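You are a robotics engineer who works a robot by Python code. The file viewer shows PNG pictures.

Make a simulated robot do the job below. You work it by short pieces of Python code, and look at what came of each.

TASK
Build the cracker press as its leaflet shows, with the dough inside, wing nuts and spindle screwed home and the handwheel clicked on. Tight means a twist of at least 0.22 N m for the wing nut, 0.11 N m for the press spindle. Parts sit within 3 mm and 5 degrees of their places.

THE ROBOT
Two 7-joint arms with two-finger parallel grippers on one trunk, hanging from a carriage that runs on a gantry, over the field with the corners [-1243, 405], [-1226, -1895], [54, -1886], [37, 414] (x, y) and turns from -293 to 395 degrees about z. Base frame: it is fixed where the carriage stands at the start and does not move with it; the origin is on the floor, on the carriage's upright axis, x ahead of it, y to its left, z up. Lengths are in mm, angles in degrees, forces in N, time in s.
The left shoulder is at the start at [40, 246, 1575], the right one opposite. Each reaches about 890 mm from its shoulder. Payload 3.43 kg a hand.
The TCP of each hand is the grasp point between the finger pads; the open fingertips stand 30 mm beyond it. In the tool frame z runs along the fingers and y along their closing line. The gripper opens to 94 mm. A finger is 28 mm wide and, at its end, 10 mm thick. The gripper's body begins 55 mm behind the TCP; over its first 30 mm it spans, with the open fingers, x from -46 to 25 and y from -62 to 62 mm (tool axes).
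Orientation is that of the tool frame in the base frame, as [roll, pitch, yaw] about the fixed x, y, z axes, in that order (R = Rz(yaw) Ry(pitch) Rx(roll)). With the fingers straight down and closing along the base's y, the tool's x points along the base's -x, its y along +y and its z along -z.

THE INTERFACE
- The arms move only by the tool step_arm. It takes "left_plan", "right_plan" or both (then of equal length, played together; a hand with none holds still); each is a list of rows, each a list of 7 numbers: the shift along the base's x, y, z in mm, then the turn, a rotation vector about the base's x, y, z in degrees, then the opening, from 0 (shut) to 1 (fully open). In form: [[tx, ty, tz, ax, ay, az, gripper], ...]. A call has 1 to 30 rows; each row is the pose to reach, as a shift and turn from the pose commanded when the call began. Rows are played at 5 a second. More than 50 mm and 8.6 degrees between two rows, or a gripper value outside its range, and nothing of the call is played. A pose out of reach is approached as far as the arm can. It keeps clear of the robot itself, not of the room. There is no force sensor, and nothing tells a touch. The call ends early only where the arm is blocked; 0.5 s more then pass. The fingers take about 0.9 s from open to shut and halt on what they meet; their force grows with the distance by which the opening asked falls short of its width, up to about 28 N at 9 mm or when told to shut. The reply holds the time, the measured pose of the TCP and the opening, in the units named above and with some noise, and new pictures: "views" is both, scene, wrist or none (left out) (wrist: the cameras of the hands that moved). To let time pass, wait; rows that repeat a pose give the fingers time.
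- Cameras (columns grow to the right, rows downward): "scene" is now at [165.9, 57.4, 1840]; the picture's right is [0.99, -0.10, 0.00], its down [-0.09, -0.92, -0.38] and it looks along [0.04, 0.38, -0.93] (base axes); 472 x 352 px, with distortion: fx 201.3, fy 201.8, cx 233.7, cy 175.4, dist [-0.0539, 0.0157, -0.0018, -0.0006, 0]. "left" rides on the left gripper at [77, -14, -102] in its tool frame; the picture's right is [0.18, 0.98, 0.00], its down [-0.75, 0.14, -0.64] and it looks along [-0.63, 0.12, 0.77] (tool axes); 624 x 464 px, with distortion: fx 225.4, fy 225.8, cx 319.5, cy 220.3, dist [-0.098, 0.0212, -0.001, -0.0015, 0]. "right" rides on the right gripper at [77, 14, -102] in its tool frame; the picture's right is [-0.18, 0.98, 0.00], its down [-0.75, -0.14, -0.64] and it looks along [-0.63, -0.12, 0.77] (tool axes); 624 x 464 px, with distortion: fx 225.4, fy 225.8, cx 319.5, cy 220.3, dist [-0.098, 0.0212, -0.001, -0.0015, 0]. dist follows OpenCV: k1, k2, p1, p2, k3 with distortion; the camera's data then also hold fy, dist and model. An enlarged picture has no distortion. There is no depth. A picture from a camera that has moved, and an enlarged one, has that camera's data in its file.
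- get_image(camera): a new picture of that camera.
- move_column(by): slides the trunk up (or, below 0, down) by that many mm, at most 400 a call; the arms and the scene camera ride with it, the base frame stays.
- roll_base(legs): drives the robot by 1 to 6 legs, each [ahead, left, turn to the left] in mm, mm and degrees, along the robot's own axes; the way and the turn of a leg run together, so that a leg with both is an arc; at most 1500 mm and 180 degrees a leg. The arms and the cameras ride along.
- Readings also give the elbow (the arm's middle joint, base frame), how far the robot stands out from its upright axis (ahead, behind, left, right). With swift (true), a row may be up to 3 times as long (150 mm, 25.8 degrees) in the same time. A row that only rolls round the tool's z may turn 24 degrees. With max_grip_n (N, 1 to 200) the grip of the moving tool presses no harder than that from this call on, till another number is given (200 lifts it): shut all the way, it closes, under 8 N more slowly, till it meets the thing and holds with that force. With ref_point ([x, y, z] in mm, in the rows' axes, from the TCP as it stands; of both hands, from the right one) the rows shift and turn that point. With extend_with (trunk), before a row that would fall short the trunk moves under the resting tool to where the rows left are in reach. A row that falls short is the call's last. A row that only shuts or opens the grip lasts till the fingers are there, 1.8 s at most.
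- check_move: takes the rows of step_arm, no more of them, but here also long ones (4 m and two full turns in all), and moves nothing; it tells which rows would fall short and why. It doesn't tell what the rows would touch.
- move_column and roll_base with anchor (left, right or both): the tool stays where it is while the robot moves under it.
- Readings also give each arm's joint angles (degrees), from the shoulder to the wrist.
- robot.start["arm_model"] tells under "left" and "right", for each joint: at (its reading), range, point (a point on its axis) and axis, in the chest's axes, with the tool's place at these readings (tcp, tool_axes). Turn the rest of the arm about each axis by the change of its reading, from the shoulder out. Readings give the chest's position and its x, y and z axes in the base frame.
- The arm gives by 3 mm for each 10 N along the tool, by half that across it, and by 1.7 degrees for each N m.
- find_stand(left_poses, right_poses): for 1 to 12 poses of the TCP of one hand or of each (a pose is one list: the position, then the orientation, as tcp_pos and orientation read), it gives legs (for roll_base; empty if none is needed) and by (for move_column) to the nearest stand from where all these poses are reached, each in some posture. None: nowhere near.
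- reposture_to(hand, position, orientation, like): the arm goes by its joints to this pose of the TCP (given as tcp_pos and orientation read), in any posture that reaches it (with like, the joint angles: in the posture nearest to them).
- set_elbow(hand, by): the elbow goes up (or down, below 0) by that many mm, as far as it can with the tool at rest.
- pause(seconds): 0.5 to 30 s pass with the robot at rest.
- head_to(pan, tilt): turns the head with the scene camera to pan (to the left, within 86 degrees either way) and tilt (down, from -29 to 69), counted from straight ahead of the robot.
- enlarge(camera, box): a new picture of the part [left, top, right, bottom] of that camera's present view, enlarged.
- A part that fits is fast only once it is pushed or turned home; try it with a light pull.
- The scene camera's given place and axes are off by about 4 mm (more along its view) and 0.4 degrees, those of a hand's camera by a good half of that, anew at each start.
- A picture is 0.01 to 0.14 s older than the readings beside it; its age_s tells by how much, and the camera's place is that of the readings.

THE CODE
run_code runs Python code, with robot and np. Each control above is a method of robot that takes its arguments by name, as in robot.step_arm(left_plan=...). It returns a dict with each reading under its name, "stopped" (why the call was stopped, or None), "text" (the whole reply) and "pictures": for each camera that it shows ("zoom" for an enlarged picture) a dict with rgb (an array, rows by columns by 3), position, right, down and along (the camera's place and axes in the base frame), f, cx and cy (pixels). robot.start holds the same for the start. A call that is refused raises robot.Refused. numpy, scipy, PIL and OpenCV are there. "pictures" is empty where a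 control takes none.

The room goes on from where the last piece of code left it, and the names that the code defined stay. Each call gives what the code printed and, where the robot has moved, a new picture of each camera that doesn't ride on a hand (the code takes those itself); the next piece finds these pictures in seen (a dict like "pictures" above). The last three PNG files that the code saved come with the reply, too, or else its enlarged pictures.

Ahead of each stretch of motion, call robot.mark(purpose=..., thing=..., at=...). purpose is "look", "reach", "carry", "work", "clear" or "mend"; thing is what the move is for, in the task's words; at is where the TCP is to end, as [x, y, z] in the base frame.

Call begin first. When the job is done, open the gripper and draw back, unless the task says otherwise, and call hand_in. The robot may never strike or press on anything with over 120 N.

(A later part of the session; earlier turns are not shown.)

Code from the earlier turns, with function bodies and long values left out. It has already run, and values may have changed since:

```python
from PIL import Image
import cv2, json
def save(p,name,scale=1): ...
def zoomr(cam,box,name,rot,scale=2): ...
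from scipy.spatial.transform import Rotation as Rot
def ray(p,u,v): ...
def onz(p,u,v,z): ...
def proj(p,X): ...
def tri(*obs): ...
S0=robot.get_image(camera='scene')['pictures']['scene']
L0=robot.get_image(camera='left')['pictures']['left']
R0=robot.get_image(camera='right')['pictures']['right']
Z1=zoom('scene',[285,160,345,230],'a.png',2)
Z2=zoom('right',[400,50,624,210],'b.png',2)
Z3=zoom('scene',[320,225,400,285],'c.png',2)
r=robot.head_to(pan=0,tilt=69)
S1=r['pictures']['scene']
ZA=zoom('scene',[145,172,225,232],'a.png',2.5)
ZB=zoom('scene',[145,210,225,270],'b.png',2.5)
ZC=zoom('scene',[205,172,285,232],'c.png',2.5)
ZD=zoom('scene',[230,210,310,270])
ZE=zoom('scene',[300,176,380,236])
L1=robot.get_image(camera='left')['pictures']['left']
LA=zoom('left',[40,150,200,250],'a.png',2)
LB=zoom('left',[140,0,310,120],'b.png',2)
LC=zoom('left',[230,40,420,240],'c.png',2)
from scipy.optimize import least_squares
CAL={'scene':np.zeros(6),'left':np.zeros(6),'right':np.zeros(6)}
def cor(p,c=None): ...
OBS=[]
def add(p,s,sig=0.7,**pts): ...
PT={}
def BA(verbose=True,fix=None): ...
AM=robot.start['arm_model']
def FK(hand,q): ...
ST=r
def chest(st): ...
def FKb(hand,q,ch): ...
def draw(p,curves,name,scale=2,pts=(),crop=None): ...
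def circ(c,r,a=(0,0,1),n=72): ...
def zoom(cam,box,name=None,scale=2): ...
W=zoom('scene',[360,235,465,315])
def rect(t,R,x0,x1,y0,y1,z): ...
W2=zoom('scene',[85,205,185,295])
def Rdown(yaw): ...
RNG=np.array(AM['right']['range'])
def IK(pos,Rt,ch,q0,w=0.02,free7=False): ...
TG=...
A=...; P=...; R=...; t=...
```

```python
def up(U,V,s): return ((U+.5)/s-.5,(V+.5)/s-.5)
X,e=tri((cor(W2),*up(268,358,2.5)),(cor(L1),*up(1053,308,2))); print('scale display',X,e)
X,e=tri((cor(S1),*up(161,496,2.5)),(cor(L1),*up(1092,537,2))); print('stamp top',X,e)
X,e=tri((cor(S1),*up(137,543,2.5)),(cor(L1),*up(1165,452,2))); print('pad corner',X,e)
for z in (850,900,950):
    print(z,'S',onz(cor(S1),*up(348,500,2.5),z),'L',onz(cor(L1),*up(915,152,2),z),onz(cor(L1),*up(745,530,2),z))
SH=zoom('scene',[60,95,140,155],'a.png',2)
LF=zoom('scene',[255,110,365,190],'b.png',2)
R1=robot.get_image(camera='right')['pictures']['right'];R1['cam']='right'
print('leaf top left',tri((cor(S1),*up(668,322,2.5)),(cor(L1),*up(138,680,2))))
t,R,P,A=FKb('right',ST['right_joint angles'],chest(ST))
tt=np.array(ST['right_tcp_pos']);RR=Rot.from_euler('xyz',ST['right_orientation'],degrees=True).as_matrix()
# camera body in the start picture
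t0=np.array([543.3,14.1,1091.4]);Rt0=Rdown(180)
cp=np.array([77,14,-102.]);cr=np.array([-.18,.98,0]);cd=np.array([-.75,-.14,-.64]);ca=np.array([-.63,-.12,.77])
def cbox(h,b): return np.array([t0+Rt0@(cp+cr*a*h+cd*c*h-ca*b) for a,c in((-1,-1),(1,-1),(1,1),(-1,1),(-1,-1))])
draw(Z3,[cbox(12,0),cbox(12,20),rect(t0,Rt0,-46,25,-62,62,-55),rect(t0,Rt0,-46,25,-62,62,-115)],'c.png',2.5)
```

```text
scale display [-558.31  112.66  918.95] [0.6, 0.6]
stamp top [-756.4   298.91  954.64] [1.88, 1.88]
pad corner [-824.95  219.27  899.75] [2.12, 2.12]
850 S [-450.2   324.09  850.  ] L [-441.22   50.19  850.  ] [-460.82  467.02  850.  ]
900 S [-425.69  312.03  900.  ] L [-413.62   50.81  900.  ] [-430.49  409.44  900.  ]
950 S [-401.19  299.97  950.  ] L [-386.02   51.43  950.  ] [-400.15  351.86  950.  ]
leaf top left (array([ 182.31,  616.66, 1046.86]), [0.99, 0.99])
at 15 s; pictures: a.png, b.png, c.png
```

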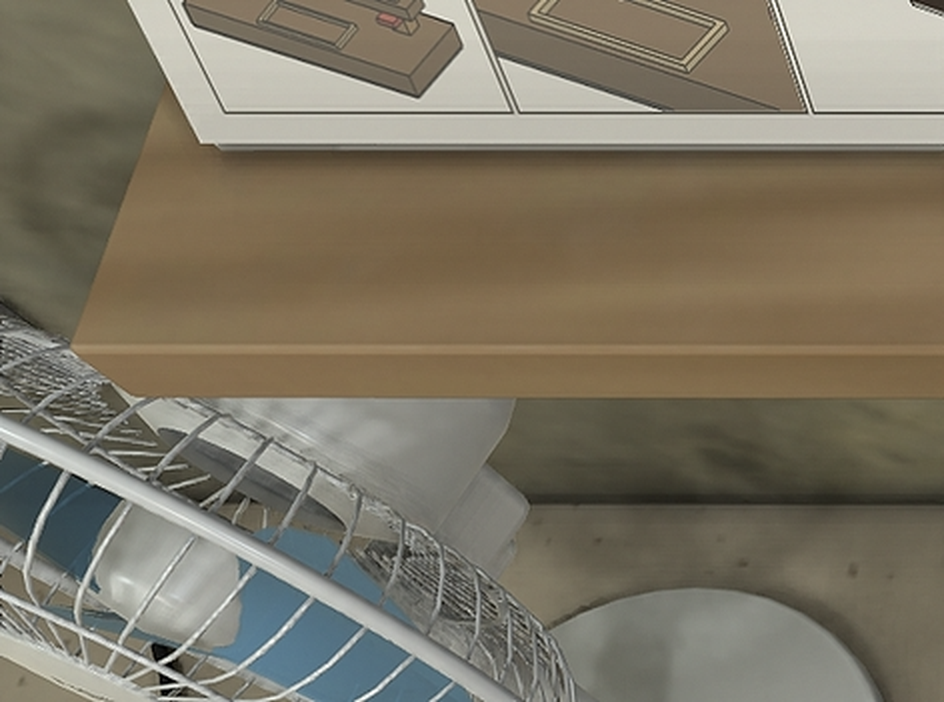

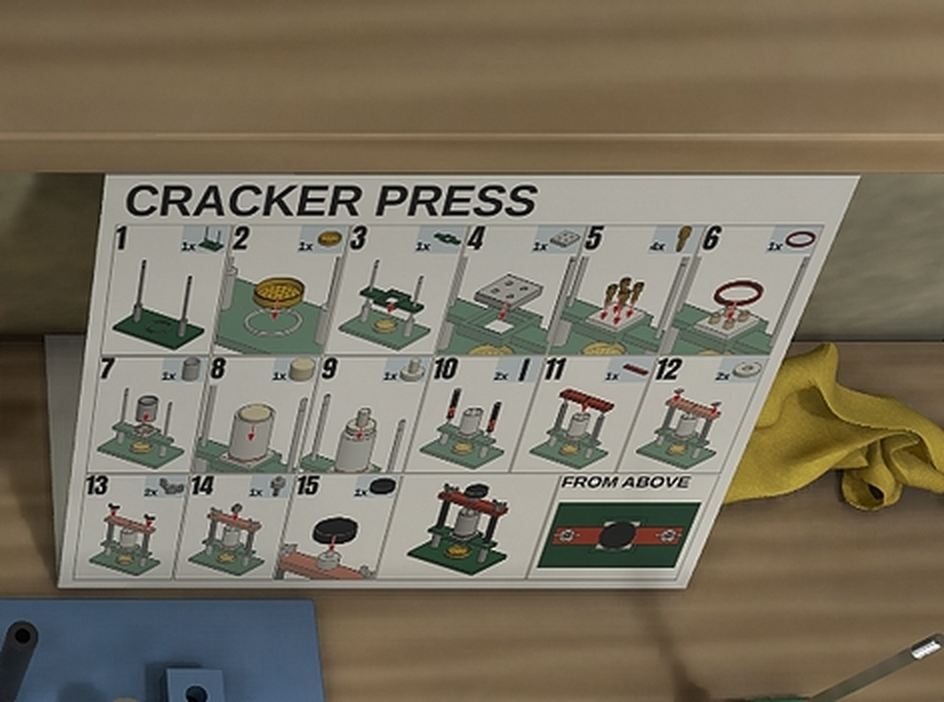

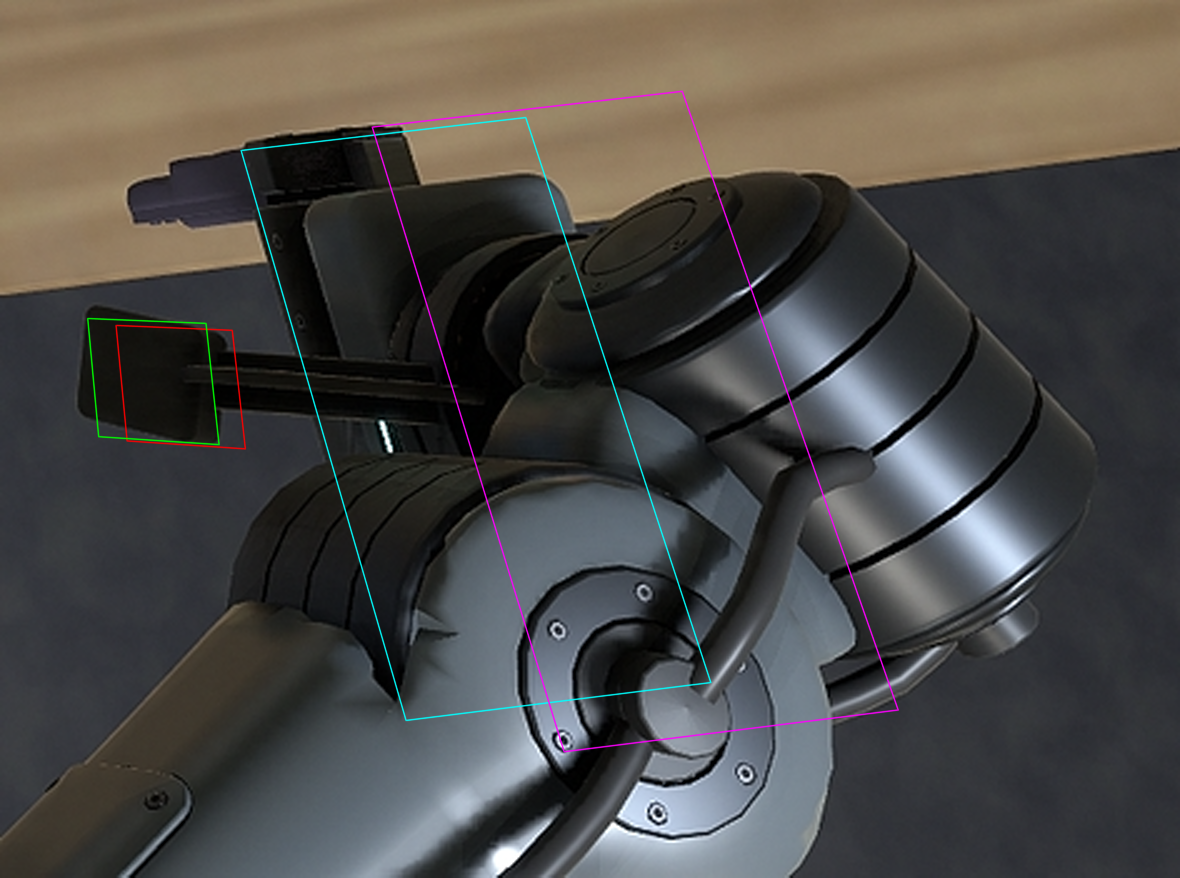

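```python
from scipy.spatial.transform import Slerp
from scipy.ndimage import map_coordinates, gaussian_filter, uniform_filter1d
GRIP=[1.0]
def pose(st=None,hand='right'):
    st=st or ST
    return np.array(st[hand+'_tcp_pos'],float),Rot.from_euler('xyz',st[hand+'_orientation'],degrees=True).as_matrix()
def brief(st=None):
    st=st or ST
    print('t',st['clock'],'tcp',st['right_tcp_pos'],st['right_orientation'],'gap',st['right_finger_gap'],'q',st['right_joint angles'],'elb',st['right_elbow'],'chest',st['chest position'],'stopped',st['stopped'])
    extra=[l for l in st['text'].split('\n') if not any(l.startswith(k) for k in('clock','left_','right_','trunk travel','robot x','stands out','chest','head pan'))]
    if extra: print('  NOTE',extra)
def mkrows(wps,v=38,w=7.0,sm=2.0,start=None):
    """wps: list of (pos,R or None,grip or None[,speed mm/row]); rows relative to start pose"""
    p0,R0_=start if start is not None else pose()
    P=[p0];Rs=[R0_];G=[GRIP[0]];T=[0.]
    for wp in wps:
        p=np.array(wp[0],float);R=wp[1] if wp[1] is not None else Rs[-1];g=wp[2] if wp[2] is not None else G[-1]
        vv=wp[3] if len(wp)>3 else v
        ang=np.degrees(Rot.from_matrix(R@Rs[-1].T).magnitude())
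        T.append(T[-1]+max(np.linalg.norm(p-P[-1])/vv,ang/w,0.05));P.append(p);Rs.append(R);G.append(g)
    T=np.array(T);n=int(np.ceil(T[-1]+sm-1e-6)); T=T*(n-sm)/T[-1] if n>sm else T
    sl=Slerp(T,Rot.from_matrix(np.array(Rs)));P=np.array(P);rows=[]
    for k in range(1,n+1):
        ts=np.clip(np.linspace(k-sm,k,21),0,T[-1])
        p=np.array([np.interp(ts,T,P[:,i]).mean() for i in range(3)]);R=sl(ts).mean().as_matrix();g=np.interp(ts,T,G).mean()
        rows.append([*(p-p0),*np.degrees(Rot.from_matrix(R@R0_.T).as_rotvec()),float(np.clip(g,0,1))])
    return [[float(x) for x in r] for r in rows]
def play(rows,quiet=False,**kw):
    global ST
    off=np.zeros(3);Ro=np.eye(3)
    while rows:
        k=len(rows) if len(rows)<=30 else (len(rows)+1)//2 if len(rows)<=60 else 30
        ch,rows=rows[:k],rows[k:]
        rr=[[*(np.array(r[:3])-off),*np.degrees(Rot.from_matrix(Rot.from_rotvec(np.radians(r[3:6])).as_matrix()@Ro.T).as_rotvec()),r[6]] for r in ch]
        ST=robot.step_arm(right_plan=[[float(x) for x in r] for r in rr],**kw)
        off=np.array(ch[-1][:3]);Ro=Rot.from_rotvec(np.radians(ch[-1][3:6])).as_matrix();GRIP[0]=ch[-1][6]
        if ST['stopped']: break
    if not quiet: brief()
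    return ST
def go(wps,v=38,w=7.0,sm=2.0,quiet=False,start=None,**kw): return play(mkrows(wps,v,w,sm,start),quiet,**kw)
def chk(wps,v=38,w=7.0):
    rows=mkrows(wps,v,w)
    if len(rows)>30: rows=[rows[int(i)] for i in np.linspace(1,len(rows)-1,30)]
    print(len(rows),robot.check_move(right_plan=rows)['text'])
def snap(cam='right',name=None,scale=1.5):
    p=robot.get_image(camera=cam)['pictures'][cam];p['cam']=cam
    if name: save(p,name,scale)
    return p
def zat(full,X,wpx=None,name=None,scale=1.5):
    cam=full['cam'];H,Wd=full['rgb'].shape[:2];wpx=wpx or Wd/6;h=wpx*H/Wd
    u,v=proj(cor(full),X)[0];l=np.clip(u-wpx/2,0,Wd-wpx);t=np.clip(v-h/2,0,H-h)
    return zoom(cam,[l,t,l+wpx,t+h],name,scale)
def edgefit(model,x0,pics,search=(10,5,3),prior=None,sig=1.0,minG=2.0,verbose=True):
    """model(x,i)-> list of Nx3 curves for picture i"""
    x=np.array(x0,float);Q=[cor(p) for p in pics]
    IM=[gaussian_filter(np.asarray(p['rgb'],float),(sig,sig,0)) for p in pics]
    for s in search:
        M=[]
        for i,(q,im) in enumerate(zip(Q,IM)):
            for j,c in enumerate(model(x,i)):
                uv=proj(q,c);tg=np.gradient(uv,axis=0);nr=np.stack([-tg[:,1],tg[:,0]],1);nr/=np.linalg.norm(nr,axis=1,keepdims=True)+1e-9
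                ds=np.arange(-s,s+.01,.25);S=uv[:,None,:]+nr[:,None,:]*ds[None,:,None]
                val=np.stack([map_coordinates(im[...,k],[S[...,1],S[...,0]],order=3,mode='nearest') for k in range(3)],-1)
                g=np.linalg.norm(np.gradient(val,axis=1),axis=2)*4
                k=(g*np.exp(-.5*(ds/(1.3*s))**2)).argmax(1)
                gk=g[np.arange(len(k)),k]
                ok=(gk>minG)&(k>0)&(k<len(ds)-1)&(uv[:,0]>3)&(uv[:,1]>3)&(uv[:,0]<im.shape[1]-4)&(uv[:,1]<im.shape[0]-4)
                M.append((i,j,ok,(uv+nr*ds[k][:,None])[ok],nr[ok]))
        def res(y):
            cs=[model(y,i) for i in range(len(Q))]
            out=[((proj(Q[i],cs[i][j])[ok]-e)*nr).sum(1) for i,j,ok,e,nr in M]
            if prior is not None: out.append((y-np.array(x0,float))/np.array(prior,float))
            return np.concatenate(out)
        so=least_squares(res,x,loss='cauchy',f_scale=0.8);x=so.x
    if verbose: print('fit',x.round(2),'n',len(so.fun),'med px',np.median(np.abs(so.fun)).round(2))
    return x
def arc(c,r,a0=0,a1=360,R=np.eye(3),n=None):
    th=np.radians(np.linspace(a0,a1,n or max(8,int(abs(a1-a0)/6))))
    return np.array(c,float)+(np.stack([r*np.cos(th),r*np.sin(th),0*th],1))@R.T
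def seg(a,b,n=20): return np.linspace(np.array(a,float),np.array(b,float),n)
def tile(names,out):
    ims=[Image.open(n) for n in names];W_=sum(i.width for i in ims);H=max(i.height for i in ims);o=Image.new('RGB',(W_,H));x=0
    for i in ims:o.paste(i,(x,0));x+=i.width
    o.save(out)
wps=[((330,230,1050),Rdown(235),1),((-42,300,1075),Rdown(301),1)]
chk(wps)
```

```text
20 right hand would fall short: row 19, 20 (row 19: the arm would meet the robot's body; short by 19.0 mm and 3.0 degrees; another posture of the arm reaches the last pose; with extend_with the robot looks for a place from which the rows are in reach)
at 15 s; pictures: scene
```

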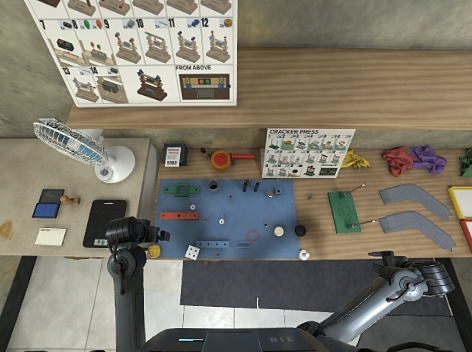

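```python
wps=[((340,220,1060),Rdown(235),1),((72,305,1075),Rdown(286),1)]
rows=mkrows(wps); c=robot.check_move(right_plan=rows); print(c['text'])
if 'fall short' not in c['text']:
    robot.mark(purpose='reach',thing='basket (leaflet step 2)',at=[-358,78,815])
    play(rows)
    R2=snap('right','a.png',2)
```

```text
every row is in reach
t 19.0 tcp [71.7, 307.0, 1075.1] [-179.8, 0.0, -73.8] gap 94.2 q [7.6, -4.4, -25.1, 89.3, -5.5, -98.1, 15.7] elb [239.1, -16.0, 1243.1] chest [33.2, -130.3, 1574.3] stopped None
  NOTE ["right joints allow a turn about the tool's z of: [220.0, -110.0]"]
at 19 s; pictures: scene, a.png
```

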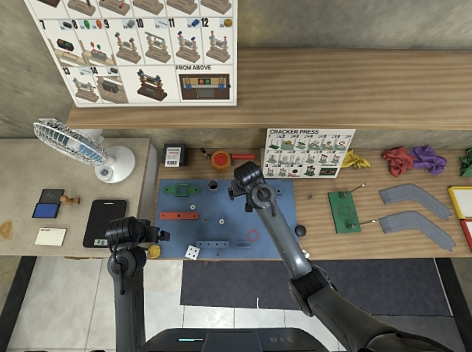

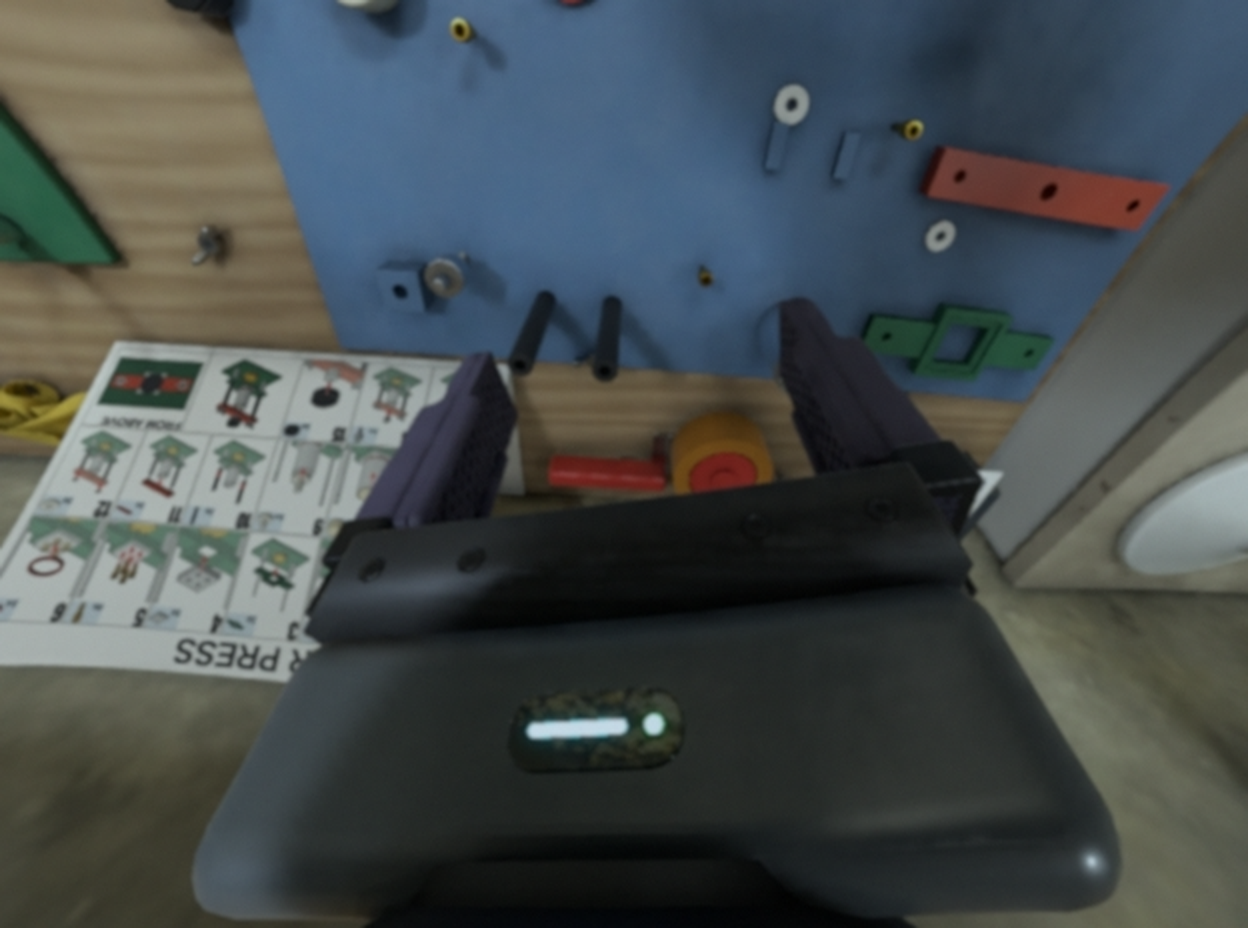

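```python
RA=zoom('right',[370,25,590,190],'a.png',1.8)
RB=zoom('right',[170,5,400,190],'b.png',1.8)
RC=zoom('right',[0,40,170,180],'c.png',1.2)
```

```text
at 19 s; pictures: a.png, b.png, c.png
```

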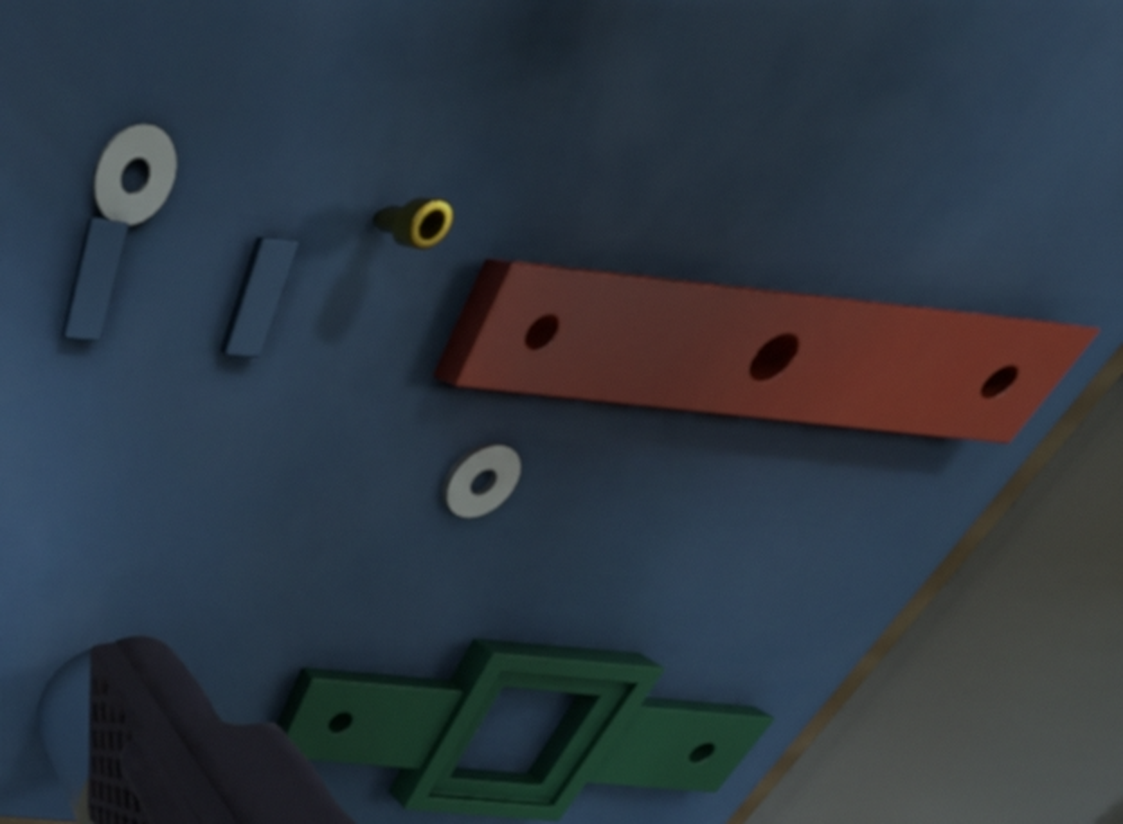

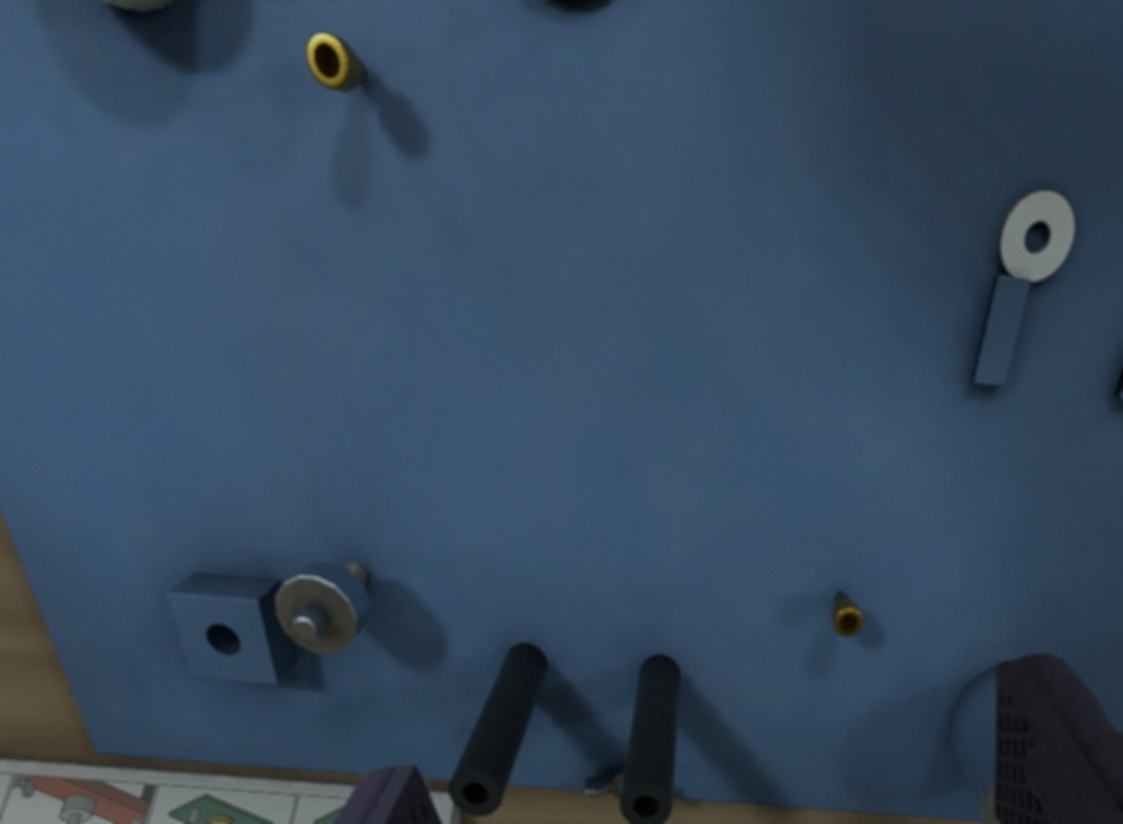

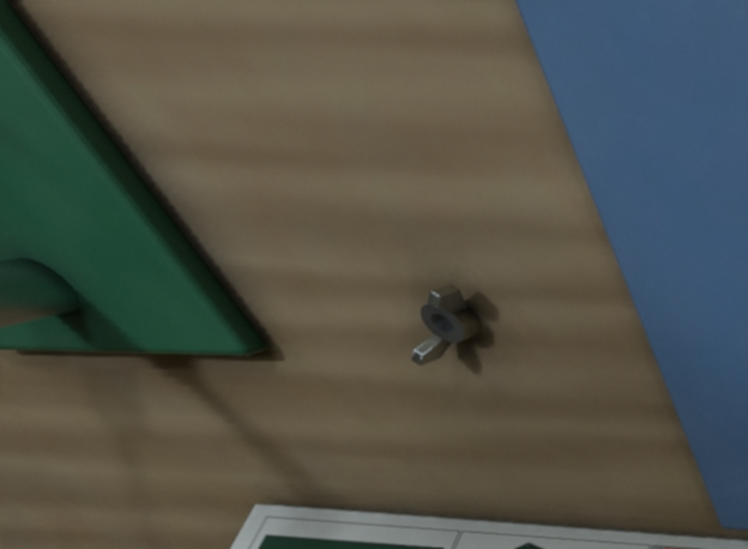

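```python
add(RA,1.8,wB=(136,175),n1=(432,223),barR=(542,332),barC=(774,357),barL=(999,381),wA=(484,482),carR=(341,722),carL=(702,752))
add(RB,1.8,n4=(327,60),wB=(1037,237),n3=(849,621),spin=(304,627),blk=(223,639),sp2=(475,793),sp1=(646,806))
add(RC,1.2,nutA=(441,321))
BA()
```

```text
rms 0.4456213156608392 {'scene': array([ 0.27,  1.72,  0.9 , -0.55,  0.24,  0.37]), 'left': array([-0.52, -0.26,  2.09, -0.06, -0.03,  0.14]), 'right': array([ 1.19,  1.42, -0.57, -0.21, -0.03,  0.01])}
big [('nutA', 'left', array([-1.7,  2.2]))]
barC [-250.3  255.7  803.5]
barL [-330.2  255.3  803. ]
barR [-170.3  256.1  804. ]
bask [-359.6   78.9  787.8]
blk [267.7 388.1 814.5]
cF [613.9 363.3 845.8]
cN [625.2 203.7 845.3]
carL [-330.6  394.5  799.7]
carR [-171.3  395.5  799.8]
d1 [-175.6   93.   799.4]
d2 [-152.7   85.6  800.1]
d3 [-182.8   70.2  799.4]
d4 [-160.1   62.8  800.3]
dc1 [-185.8  112.8  798.5]
dc2 [-132.8   95.9  799.4]
dc3 [-203.    60.2  798. ]
dc4 [-149.8   43.   798.8]
dough [255.6 180.  818.4]
gask [129.3 160.7 794.5]
k1 [-129.6  116.9  813.8]
k2 [-89.7 117.1 814.2]
k3 [-49.9 117.3 814.7]
k4 [ -9.8 117.5 814.6]
n1 [-111.6  232.3  820.4]
n2 [-44.6  68.7 821.7]
n3 [ 13.3 354.5 820.3]
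n4 [191.7 210.2 820.8]
nutA [446.9 363.7 791.6]
nutB [ 99.7 450.9 799.4]
pF [ 610.8  362.4 1011.9]
pN [ 624.   203.6 1009.4]
plun [381.9  68.4 829.3]
ring [617.6 282.9 795.3]
sp1 [ 87.6 396.8 904. ]
sp2 [147.5 397.1 903.6]
spin [217.7 364.8 850.8]
wA [-184.5  302.9  792.2]
wB [-30.2 229.9 793.1]
wheel [371.1 183.9 798. ]
at 19 s; pictures: none, as the robot has not moved
```

```python
robot.mark(purpose='reach',thing='basket (leaflet step 2)',at=[-358,78,815])
ST=robot.roll_base(legs=[[15,-10,69]]); brief(); print(ST['robot x, y, heading'],ST['left_tcp_pos'])
S2=ST['pictures']['scene'];S2['cam']='scene'
R3=snap('right')
ST=robot.move_column(by=-125); brief()
R4=snap('right','a.png',1.5)
```

```text
t 22.6 tcp [-364.9, 72.1, 1074.7] [-180.0, 0.0, -3.9] gap 94.2 q [7.6, -4.4, -25.0, 89.3, -5.5, -98.0, 15.6] elb [-2.9, 117.8, 1246.8] chest [33.5, -114.2, 1574.9] stopped None
[32.2, -112.8, 160.8] [-311.0, -300.6, 1106.3]
t 24.6 tcp [-365.3, 72.0, 949.7] [-180.0, 0.1, -3.9] gap 94.2 q [7.5, -4.4, -25.0, 89.3, -5.5, -98.0, 15.6] elb [-7.0, 115.8, 1120.2] chest [32.2, -113.4, 1450.3] stopped None
at 25 s; pictures: scene, a.png
```

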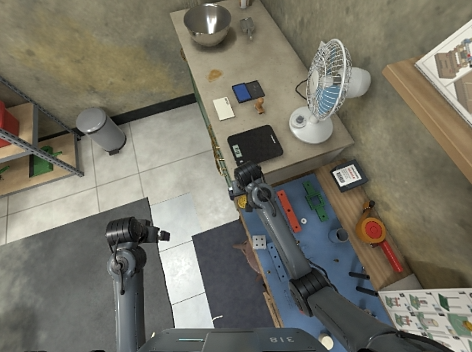

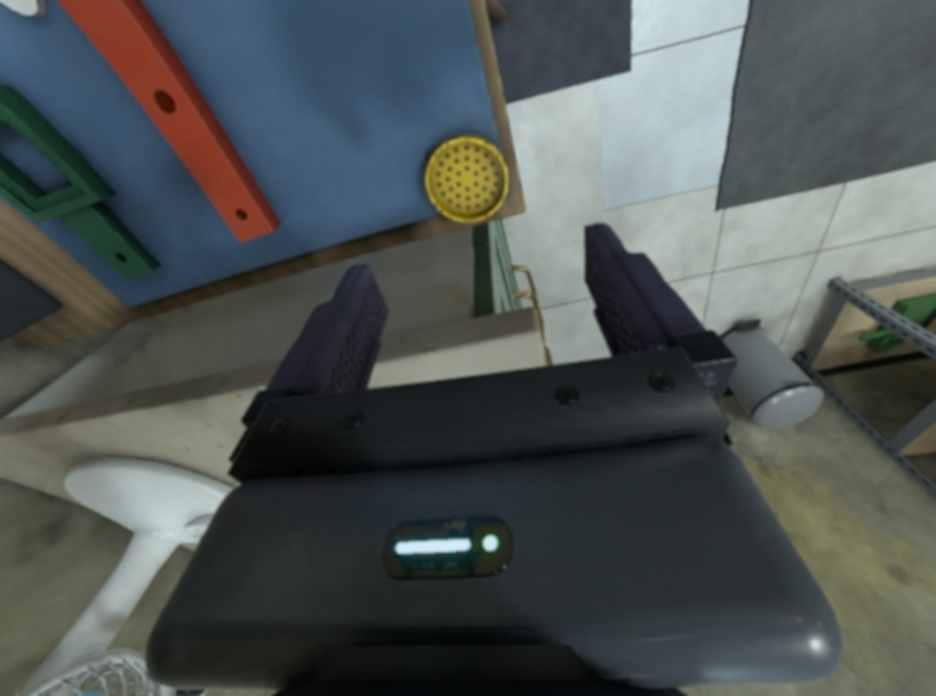

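```python
S3=snap('scene')
B1=zat(R4,(-358,78,795),104,'a.png',1.5)
x=edgefit(lambda x,i:[arc(x[:3],x[3])],[-357,78,797,31.5],[B1,LC,ZB],search=(12,6,3))
draw(B1,[arc(x[:3],x[3])],'a.png',1.5)
RD=zoom('right',[0,0,210,210],'b.png',1.5)
print('shelf top corner',tri((cor(SH),*up(73,347,2)),(cor(S3),384,67)), 'bottom',tri((cor(SH),*up(130,395,2)),(cor(S3),384,75)))
SH2=zoom('scene',[370,45,440,100],'c.png',1.5)
```

```text
fit [-356.43   79.45  800.94   30.09] n 158 med px 0.31
shelf top corner (array([-408.34,  386.11, 1405.68]), [1.69, 1.69]) bottom (array([-389.1 ,  371.87, 1406.75]), [2.66, 2.66])
at 25 s; pictures: a.png, b.png, c.png
```

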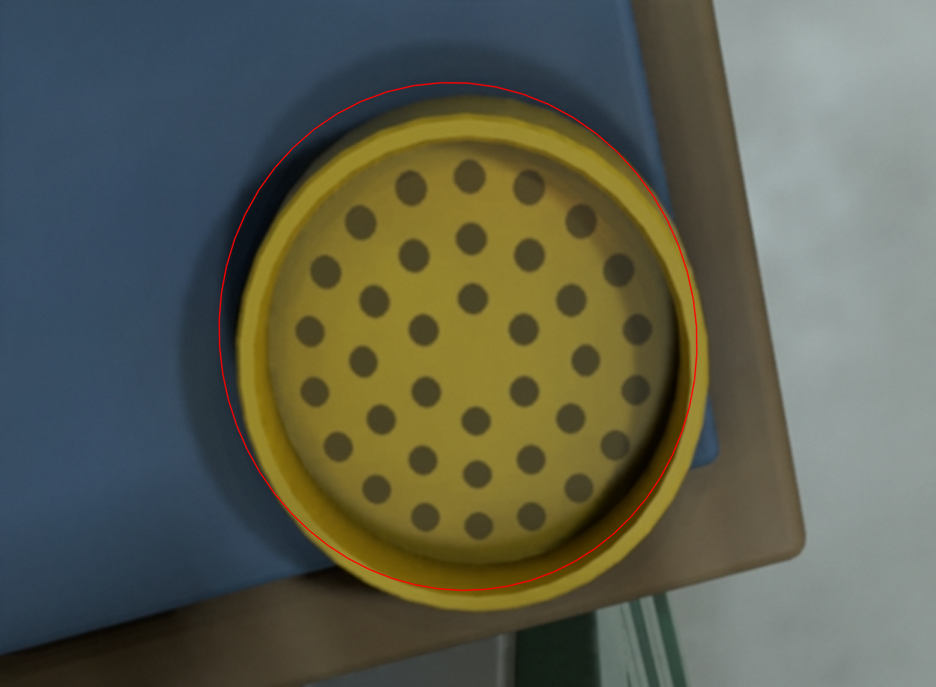

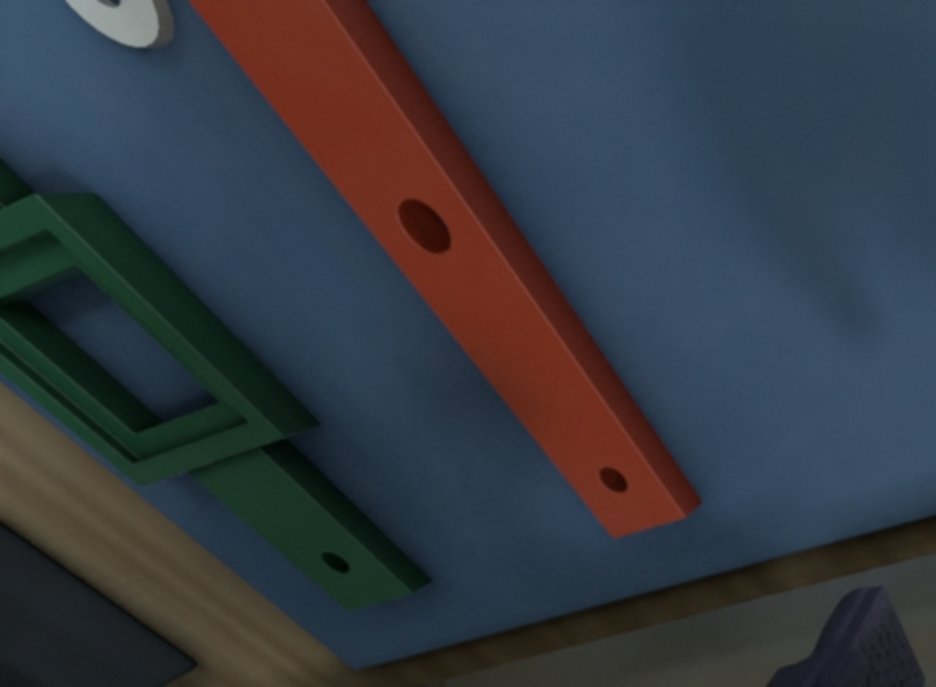

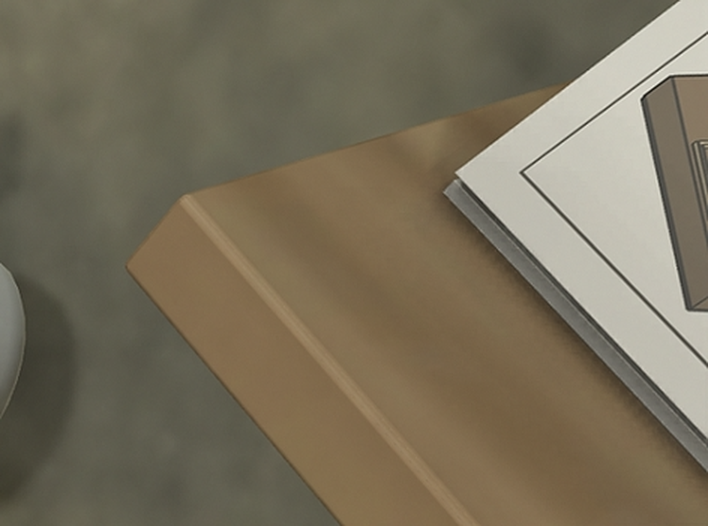

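```python
add(RD,1.5,barC=(425,226),barL=(613,480),carL=(335,562))
add(B1,1.5,2.0,bask=(473,360))
add(SH,2,shT=(73,347),shB=(130,395)); add(SH2,1.5,shT=(185,196),shB=(127,267))
SA=zat(S3,(-230,200,800),110,'a.png',2.2)
BA(False)
for n in ('bask','barC','barL','carL','shT','shB'): print(n,PT[n])
print(tri((cor(SH),*up(73,347,2)),(cor(SH2),*up(185,196,1.5))))
draw(SA,[],'a.png',2.2,pts=[PT[n] for n in('barC','barL','barR','d1','d2','d3','d4','wA','n1','k1','carR','carL')])
```

```text
rms 0.6258444552231206 {'scene': array([ 1.26, -1.61, -1.96, -0.66,  0.14,  0.37]), 'left': array([ 0.86, -0.44,  2.05, -0.11,  0.1 ,  0.17]), 'right': array([ 1.49,  0.63, -0.39, -0.43, -0.  ,  0.05])}
big [('sp2', 'left', array([-3.1,  0.8])), ('nutA', 'left', array([-2.5,  1.8])), ('barL', 'right', array([-0.1, -2.1])), ('carL', 'right', array([ 0. , -2.9])), ('shB', 'scene', array([ 0. , -2.3]))]
bask [-360.59   78.41  791.38]
barC [-253.84  256.93  799.87]
barL [-334.14  256.56  799.98]
carL [-334.31  396.71  797.35]
shT [-404.45  384.16 1416.  ]
shB [-403.66  382.4  1399.01]
(array([-404.47,  384.15, 1415.96]), [0.13, 0.13])
at 25 s; pictures: a.png
```

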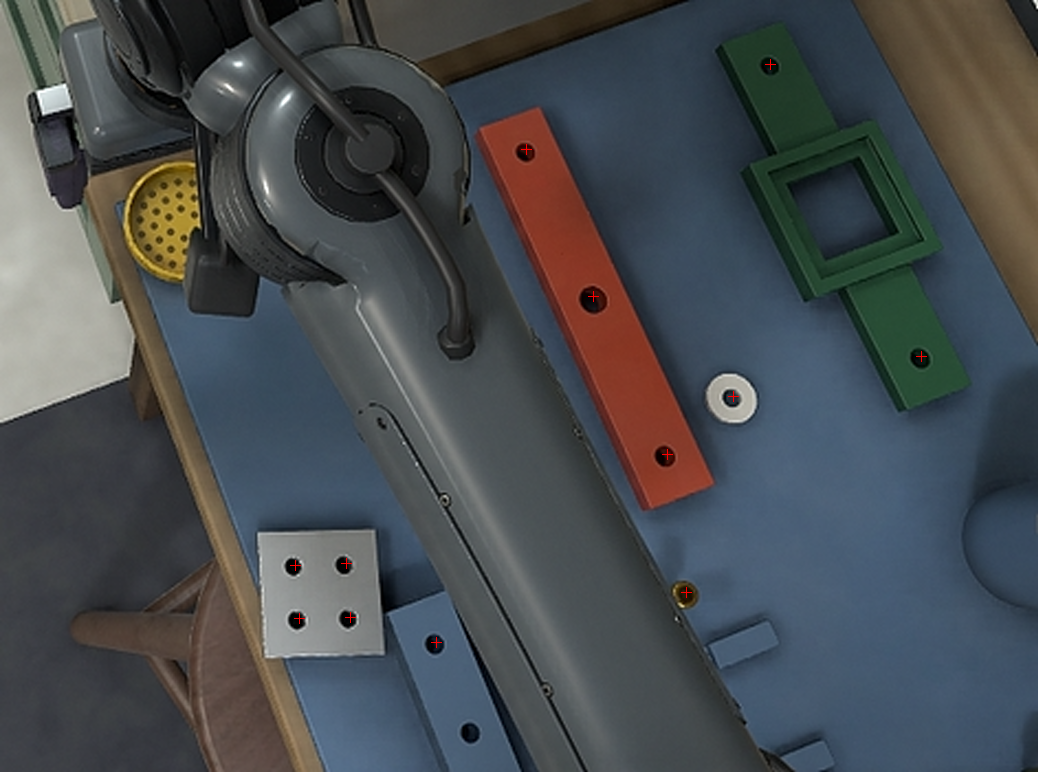

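```python
t,R=pose(); g=ST['right_finger_gap']/2
def T2W(X,tR=None):
    t,R=tR or pose(); return np.array(X,float)@R.T+t
def W2T(X,tR=None):
    t,R=tR or pose(); return (np.array(X,float)-t)@R
F1=zat(R4,T2W([0,g,18]),104);F2=zat(R4,T2W([0,-g,18]),104)
def fing(s,g): return [T2W([[14,s*g,-10],[14,s*g,30],[-14,s*g,30],[-14,s*g,-10]]),T2W([[14,s*g,30],[14,s*(g+10),30],[14,s*(g+10),10]]),T2W([[14,s*g,0],[-14,s*g,0]])]
draw(F1,fing(1,g),'a.png',1.3);draw(F2,fing(-1,g),'b.png',1.3); tile(['b.png','a.png'],'c.png')
import os; os.remove('a.png');os.remove('b.png')
```

```text
at 25 s; pictures: c.png
```

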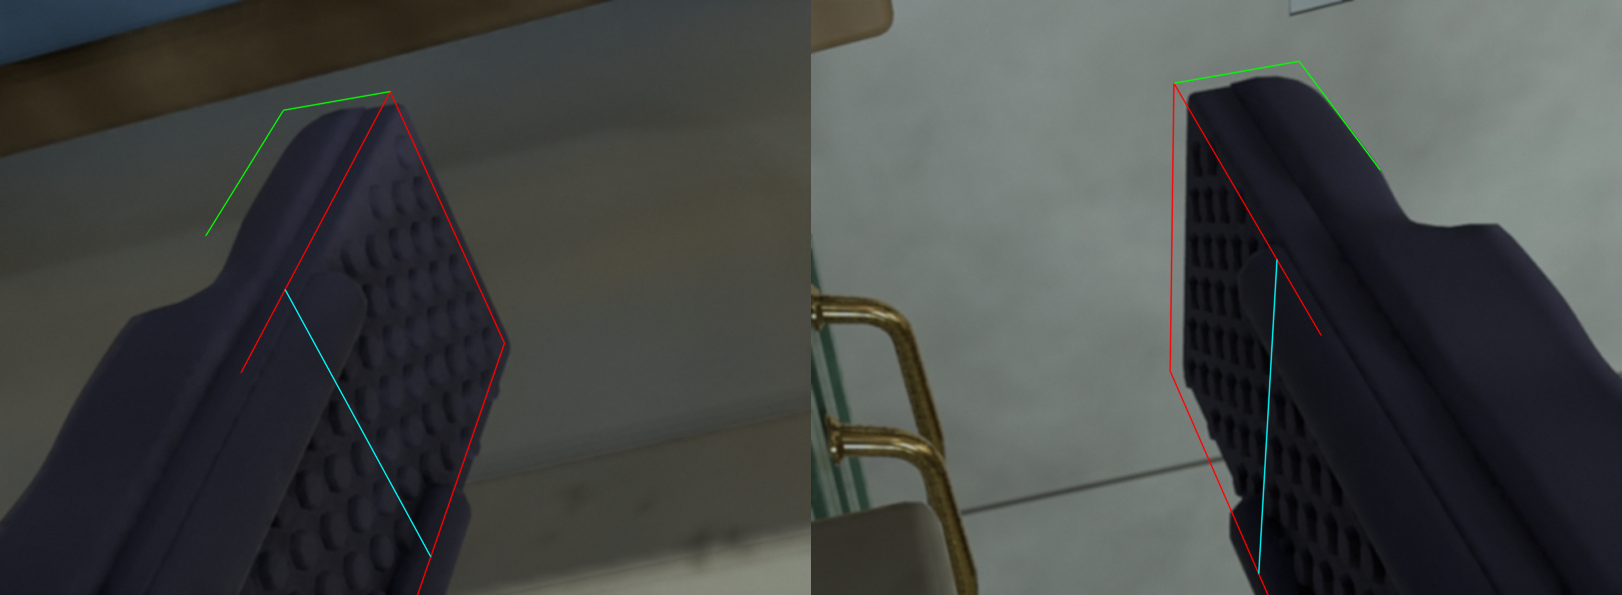

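```python
FIX=[]
def addfix(p,s,U,V,X,sig): FIX.append((p,(U+.5)/s-.5,(V+.5)/s-.5,np.array(X),sig))
addfix(F2,1.3,402,101,T2W([14,-g,30]),(1.5,4));addfix(F2,1.3,511,349,T2W([-14,-g,30]),(1.5,4))
addfix(F1,1.3,378,93,T2W([14,g,30]),(1.5,4));addfix(F1,1.3,372,386,T2W([-14,g,30]),(1.5,4))
from scipy.sparse import lil_matrix
def BA(show=(),cams=('scene','left','right')):
    cnt={}
    for o in OBS: cnt[o[3]]=cnt.get(o[3],0)+1
    names=sorted(n for n in cnt if cnt[n]>1)
    for n in names:
        if n not in PT: PT[n]=tri(*[(cor(o[0]),o[1],o[2]) for o in OBS if o[3]==n])[0]
    ob=[o for o in OBS if cnt[o[3]]>1]; idx={n:i for i,n in enumerate(names)}
    pics=[]
    for o in ob:
        if not any(o[0] is q for q in pics): pics.append(o[0])
    grp=[[o for o in ob if o[0] is q] for q in pics]
    G=[];gi=[]
    for q in pics:
        k=[i for i,h in enumerate(G) if h['cam']==q['cam'] and np.linalg.norm(h['position']-q['position'])<2 and np.linalg.norm(h['along']-q['along'])<.01]
        if not k: G.append(q);k=[len(G)-1]
        gi.append(k[0])
    pri={'scene':np.array([3,3,6,.3,.3,.3]),'left':np.array([1.7,1.7,3,.18,.18,.18]),'right':np.array([1.7,1.7,3,.18,.18,.18])}
    gp=np.array([.7,.7,.7,.08,.08,.08]);nG=len(G)*6
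    def res(x):
        C={c:x[6*i:6*i+6] for i,c in enumerate(cams)}; D=x[18:18+nG].reshape(-1,6); P=x[18+nG:].reshape(-1,3); out=[]
        for q,g_,k in zip(pics,grp,gi):
            uv=proj(cor(q,C[q['cam']]+D[k]),P[[idx[o[3]] for o in g_]])
            out.append(((uv-np.array([[o[1],o[2]] for o in g_]))/np.array([[o[4]] for o in g_])).ravel())
        for q,u,v,X,sg in FIX: out.append((proj(cor(q,C[q['cam']]),X)[0]-[u,v])/np.array(sg))
        out+= [C[c]/pri[c] for c in cams]+[(D/gp).ravel()]
        return np.concatenate(out)
    x0=np.concatenate([CAL[c] for c in cams]+[np.zeros(nG)]+[PT[n] for n in names])
    s=least_squares(res,x0,max_nfev=15)
    for i,c in enumerate(cams): CAL[c]=s.x[6*i:6*i+6]
    for n in names: PT[n]=s.x[18+nG+3*idx[n]:21+nG+3*idx[n]]
    rr=s.fun[:2*len(ob)].reshape(-1,2); ol=[o for g_ in grp for o in g_]
    print('rms',np.sqrt((rr**2).mean()).round(2),CAL,'fix',s.fun[2*len(ob):2*len(ob)+2*len(FIX)].round(1))
    print('big',[(o[3],o[0]['cam'],r.round(1)) for o,r in zip(ol,rr) if np.abs(r).max()>2])
    for h,d in zip(G,s.x[18:18+nG].reshape(-1,6)): print('  grp',h['cam'],h['position'].round(),d.round(2))
    for n in (names if show=='all' else show): print(n,PT[n].round(1))
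add(SA,2.2,barL=(526,152),barC=(593,300),barR=(665,456),wA=(731,398),carL=(769,66),carR=(920,358),n1=(685,595),k1=(435,644),k2=(470,733),d1=(344,565),d2=(348,619),d3=(293,567),d4=(297,620))
BA(['bask','wA','wB','barC','carL','ring','cN','cF','pN','pF','nutA'])
```

```text
rms 0.44 {'scene': array([ 3.08,  1.56,  0.02, -0.52,  0.05,  0.32]), 'left': array([ 0.1 , -1.44,  2.6 , -0.16,  0.02,  0.11]), 'right': array([ 0.21,  0.4 ,  0.26, -0.15,  0.07,  0.06])} fix [-1.  -0.   1.1  0.8 -0.3 -0.1  0.  -1. ]
big []
  grp scene [  31.   87. 1839.] [ 0.05  0.11  0.21 -0.02 -0.01  0.02]
  grp left [-244.   54. 1208.] [ 0.26 -0.41 -0.05  0.    0.04 -0.  ]
  grp scene [ 166.   57. 1840.] [ 0.05  0.1  -0.03 -0.02 -0.    0.02]
  grp right [ 466.   28. 1193.] [ 0.15  0.09 -0.03 -0.02  0.02 -0.  ]
  grp left [ 188.  275. 1209.] [-0.25  0.17  0.19 -0.03 -0.04  0.02]
  grp right [  80.  228. 1176.] [ 0.52  0.66  0.48 -0.06  0.04 -0.02]
  grp right [-290.   52. 1052.] [ 0.17 -0.21 -0.39  0.03 -0.03  0.08]
  grp scene [-172.  -42. 1714.] [ 0.07 -0.13 -0.18  0.    0.02 -0.02]
bask [-357.3   77.9  796.6]
wA [-186.2  303.4  789.7]
wB [-31.1 230.3 790.4]
barC [-252.3  255.9  800.7]
carL [-332.9  395.3  797.7]
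ring [617.5 284.1 793.1]
cN [625.7 204.8 842.4]
cF [613.7 364.5 844. ]
pN [ 624.8  204.7 1007.1]
pF [ 612.7  364.4 1007.8]
nutA [446.8 364.8 789.2]
at 25 s; pictures: none, as the robot has not moved
```

```python
go([((-357,78,850),Rdown(0),0.84)],v=30)
R5=snap('right')
B2=zat(R5,(-357,78,795),160)
x=edgefit(lambda x,i:[arc(x[:3],x[3],60,300)],[-357.3,77.9,796.6,30],[B2,B1],search=(10,6,3))
draw(B2,[arc(x[:3],x[3]),arc(x[:3]-[0,0,12],x[3],-70,70)],'a.png',1.5)
```

```text
t 26.2 tcp [-358.1, 79.0, 850.2] [180.0, -0.3, -0.2] gap 79.6 q [8.6, -3.2, -25.6, 73.1, -6.5, -82.5, 13.4] elb [-10.3, 128.2, 1118.8] chest [32.2, -113.4, 1450.2] stopped None
  NOTE ["right joints allow a turn about the tool's z of: [80.0, -320.0]"]
fit [-358.01   78.57  797.05   29.92] n 69 med px 0.8
at 26 s; pictures: scene, a.png
```

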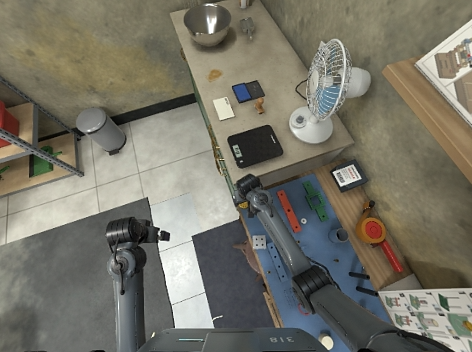

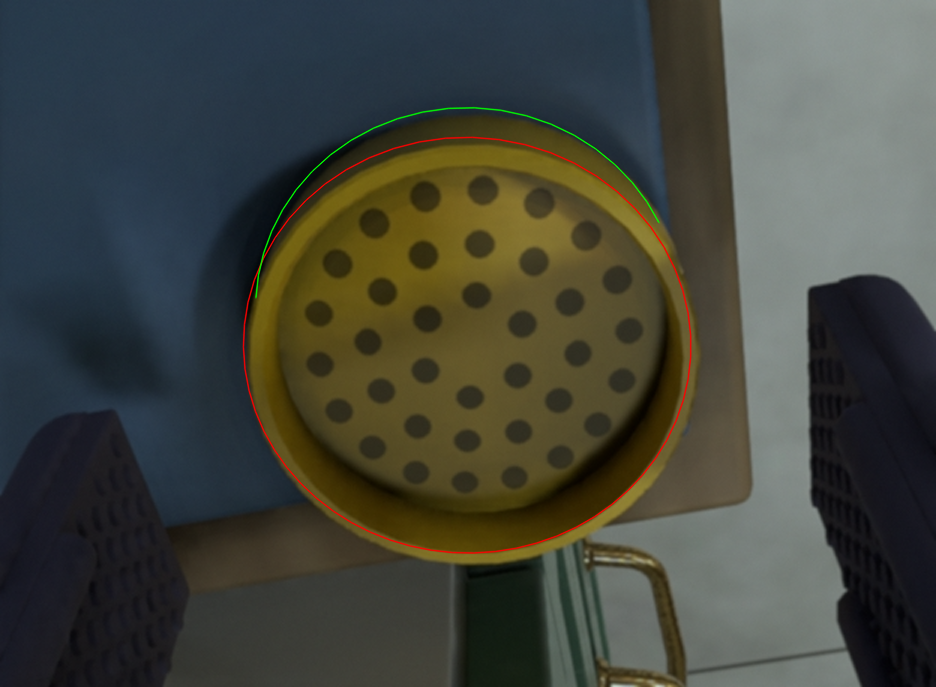

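```python
def blobs(p,X,rad,dark=True,minA=40,thr=None):
    q=cor(p);im=gaussian_filter(np.asarray(p['rgb'],float).mean(2),1.0)
    m=np.zeros(im.shape,np.uint8);cv2.fillPoly(m,[proj(q,circ(X,rad)).round().astype(np.int32)],1)
    bg=cv2.morphologyEx(im.astype(np.float32),cv2.MORPH_CLOSE,cv2.getStructuringElement(cv2.MORPH_ELLIPSE,(35,35)))
    b=((im/bg<(thr or .78))&(m>0)).astype(np.uint8);n,lab,stt,cen=cv2.connectedComponentsWithStats(b)
    return np.array([c for c,s in zip(cen[1:],stt[1:]) if minA<s[4]<900 and s[4]>.65*s[2]*s[3]])
b1=blobs(B1,(-359,78,787),25);b2=blobs(B2,(-359,78,787),25);print(len(b1),len(b2))
w1=np.array([onz(cor(B1),*b,787) for b in b1]);w2=np.array([onz(cor(B2),*b,787) for b in b2])
Xs=[]
for b,w in zip(b2,w2):
    j=np.linalg.norm(w1-w,axis=1).argmin()
    if np.linalg.norm(w1[j]-w)<3: X,e=tri((cor(B2),*b),(cor(B1),*b1[j]));Xs.append([*X,e[0]])
Xs=np.array(Xs);print(len(Xs),Xs.mean(0),Xs.std(0))
for P_ in (B1,B2):
    x=edgefit(lambda x,i:[arc([x[0],x[1],797],x[2],70,290)],[-359.5,78,30],[P_],search=(10,6,3))
x=edgefit(lambda x,i:[arc([x[0],x[1],x[2]],x[3],70,290),arc([x[0],x[1],x[2]],x[4],0,360),arc([x[0],x[1],x[5]],x[3],-50,50)],[-359.5,78,797,30,27,785],[B1,B2],search=(6,4,3))
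draw(B2,[arc(x[:3],x[3]),arc(x[:3],x[4]),arc([x[0],x[1],x[5]],x[3],-70,70)],'a.png',1.5)
```

```text
34 34
33 [-360.87   79.57  786.45    0.54] [11.85 12.92  1.04  0.06]
fit [-359.9    79.07   30.18] n 35 med px 0.23
fit [-359.96   78.2    30.17] n 36 med px 0.28
fit [-360.15   78.76  797.02   29.87   27.71  780.66] n 198 med px 0.87
at 26 s; pictures: a.png
```

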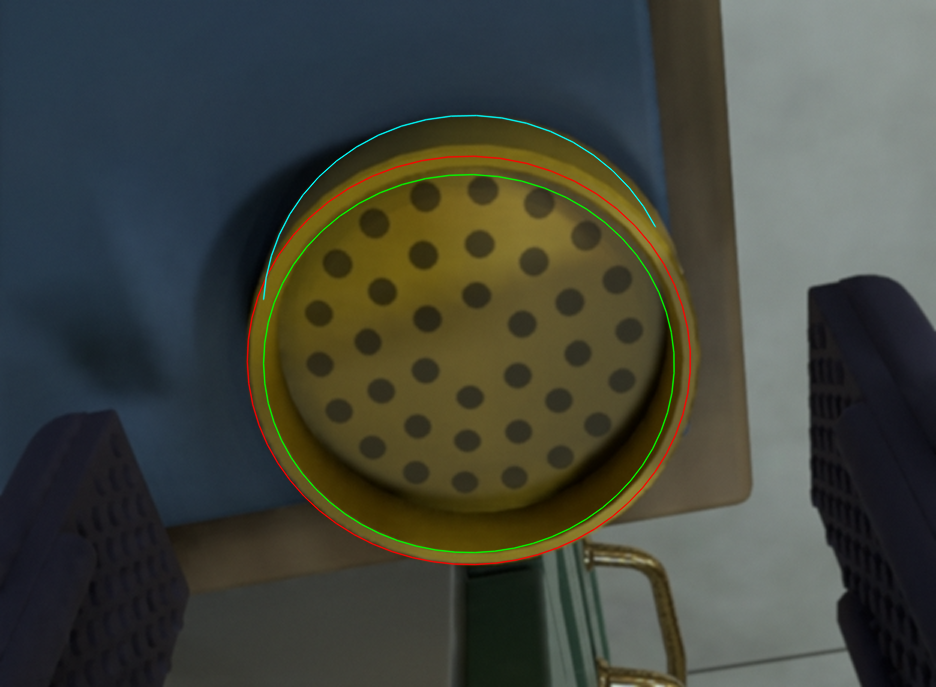

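```python
A_=np.c_[Xs[:,0]+360,Xs[:,1]-79,np.ones(len(Xs))];pl=np.linalg.lstsq(A_,Xs[:,2],rcond=None)[0];print('plane',pl, (A_@pl-Xs[:,2]).std())
def Rt(a,b): return Rot.from_rotvec(np.radians([a,b,0])).as_matrix()
def bm(x,i): return [arc(x[:3],x[3],0,360,Rt(x[5],x[6])),arc(x[:3],x[4],0,360,Rt(x[5],x[6]))]
x=edgefit(bm,[-359.6,78.2,797,30.3,27.5,0,-4],[B2],search=(6,4,3),prior=[10,10,.01,10,10,10,10])
draw(B2,bm(x,0),'a.png',1.5)
x1=edgefit(bm,x,[B1],search=(6,4,3),prior=[10,10,.01,10,10,10,10])
print({k:v for k,v in B2.items() if k!='rgb'},B2['rgb'].shape)
```

```text
plane [ -0.05  -0.06 786.43] 0.3509234630058499
fit [-358.96   78.23  797.     29.65   27.38    5.83    0.57] n 117 med px 0.66
fit [-359.93   79.17  797.     30.25   28.01   -0.05   -0.14] n 127 med px 0.26
{'position': array([-282.2,   63. ,  953.2]), 'right': array([-0.19, -0.98, -0.  ]), 'down': array([-0.76,  0.14,  0.64]), 'along': array([-0.63,  0.12, -0.77]), 'f': 838.6, 'cx': 316.9, 'cy': 448.0, 'age_s': 0.032, 'cam': 'right'} (458, 624, 3)
at 26 s; pictures: a.png
```

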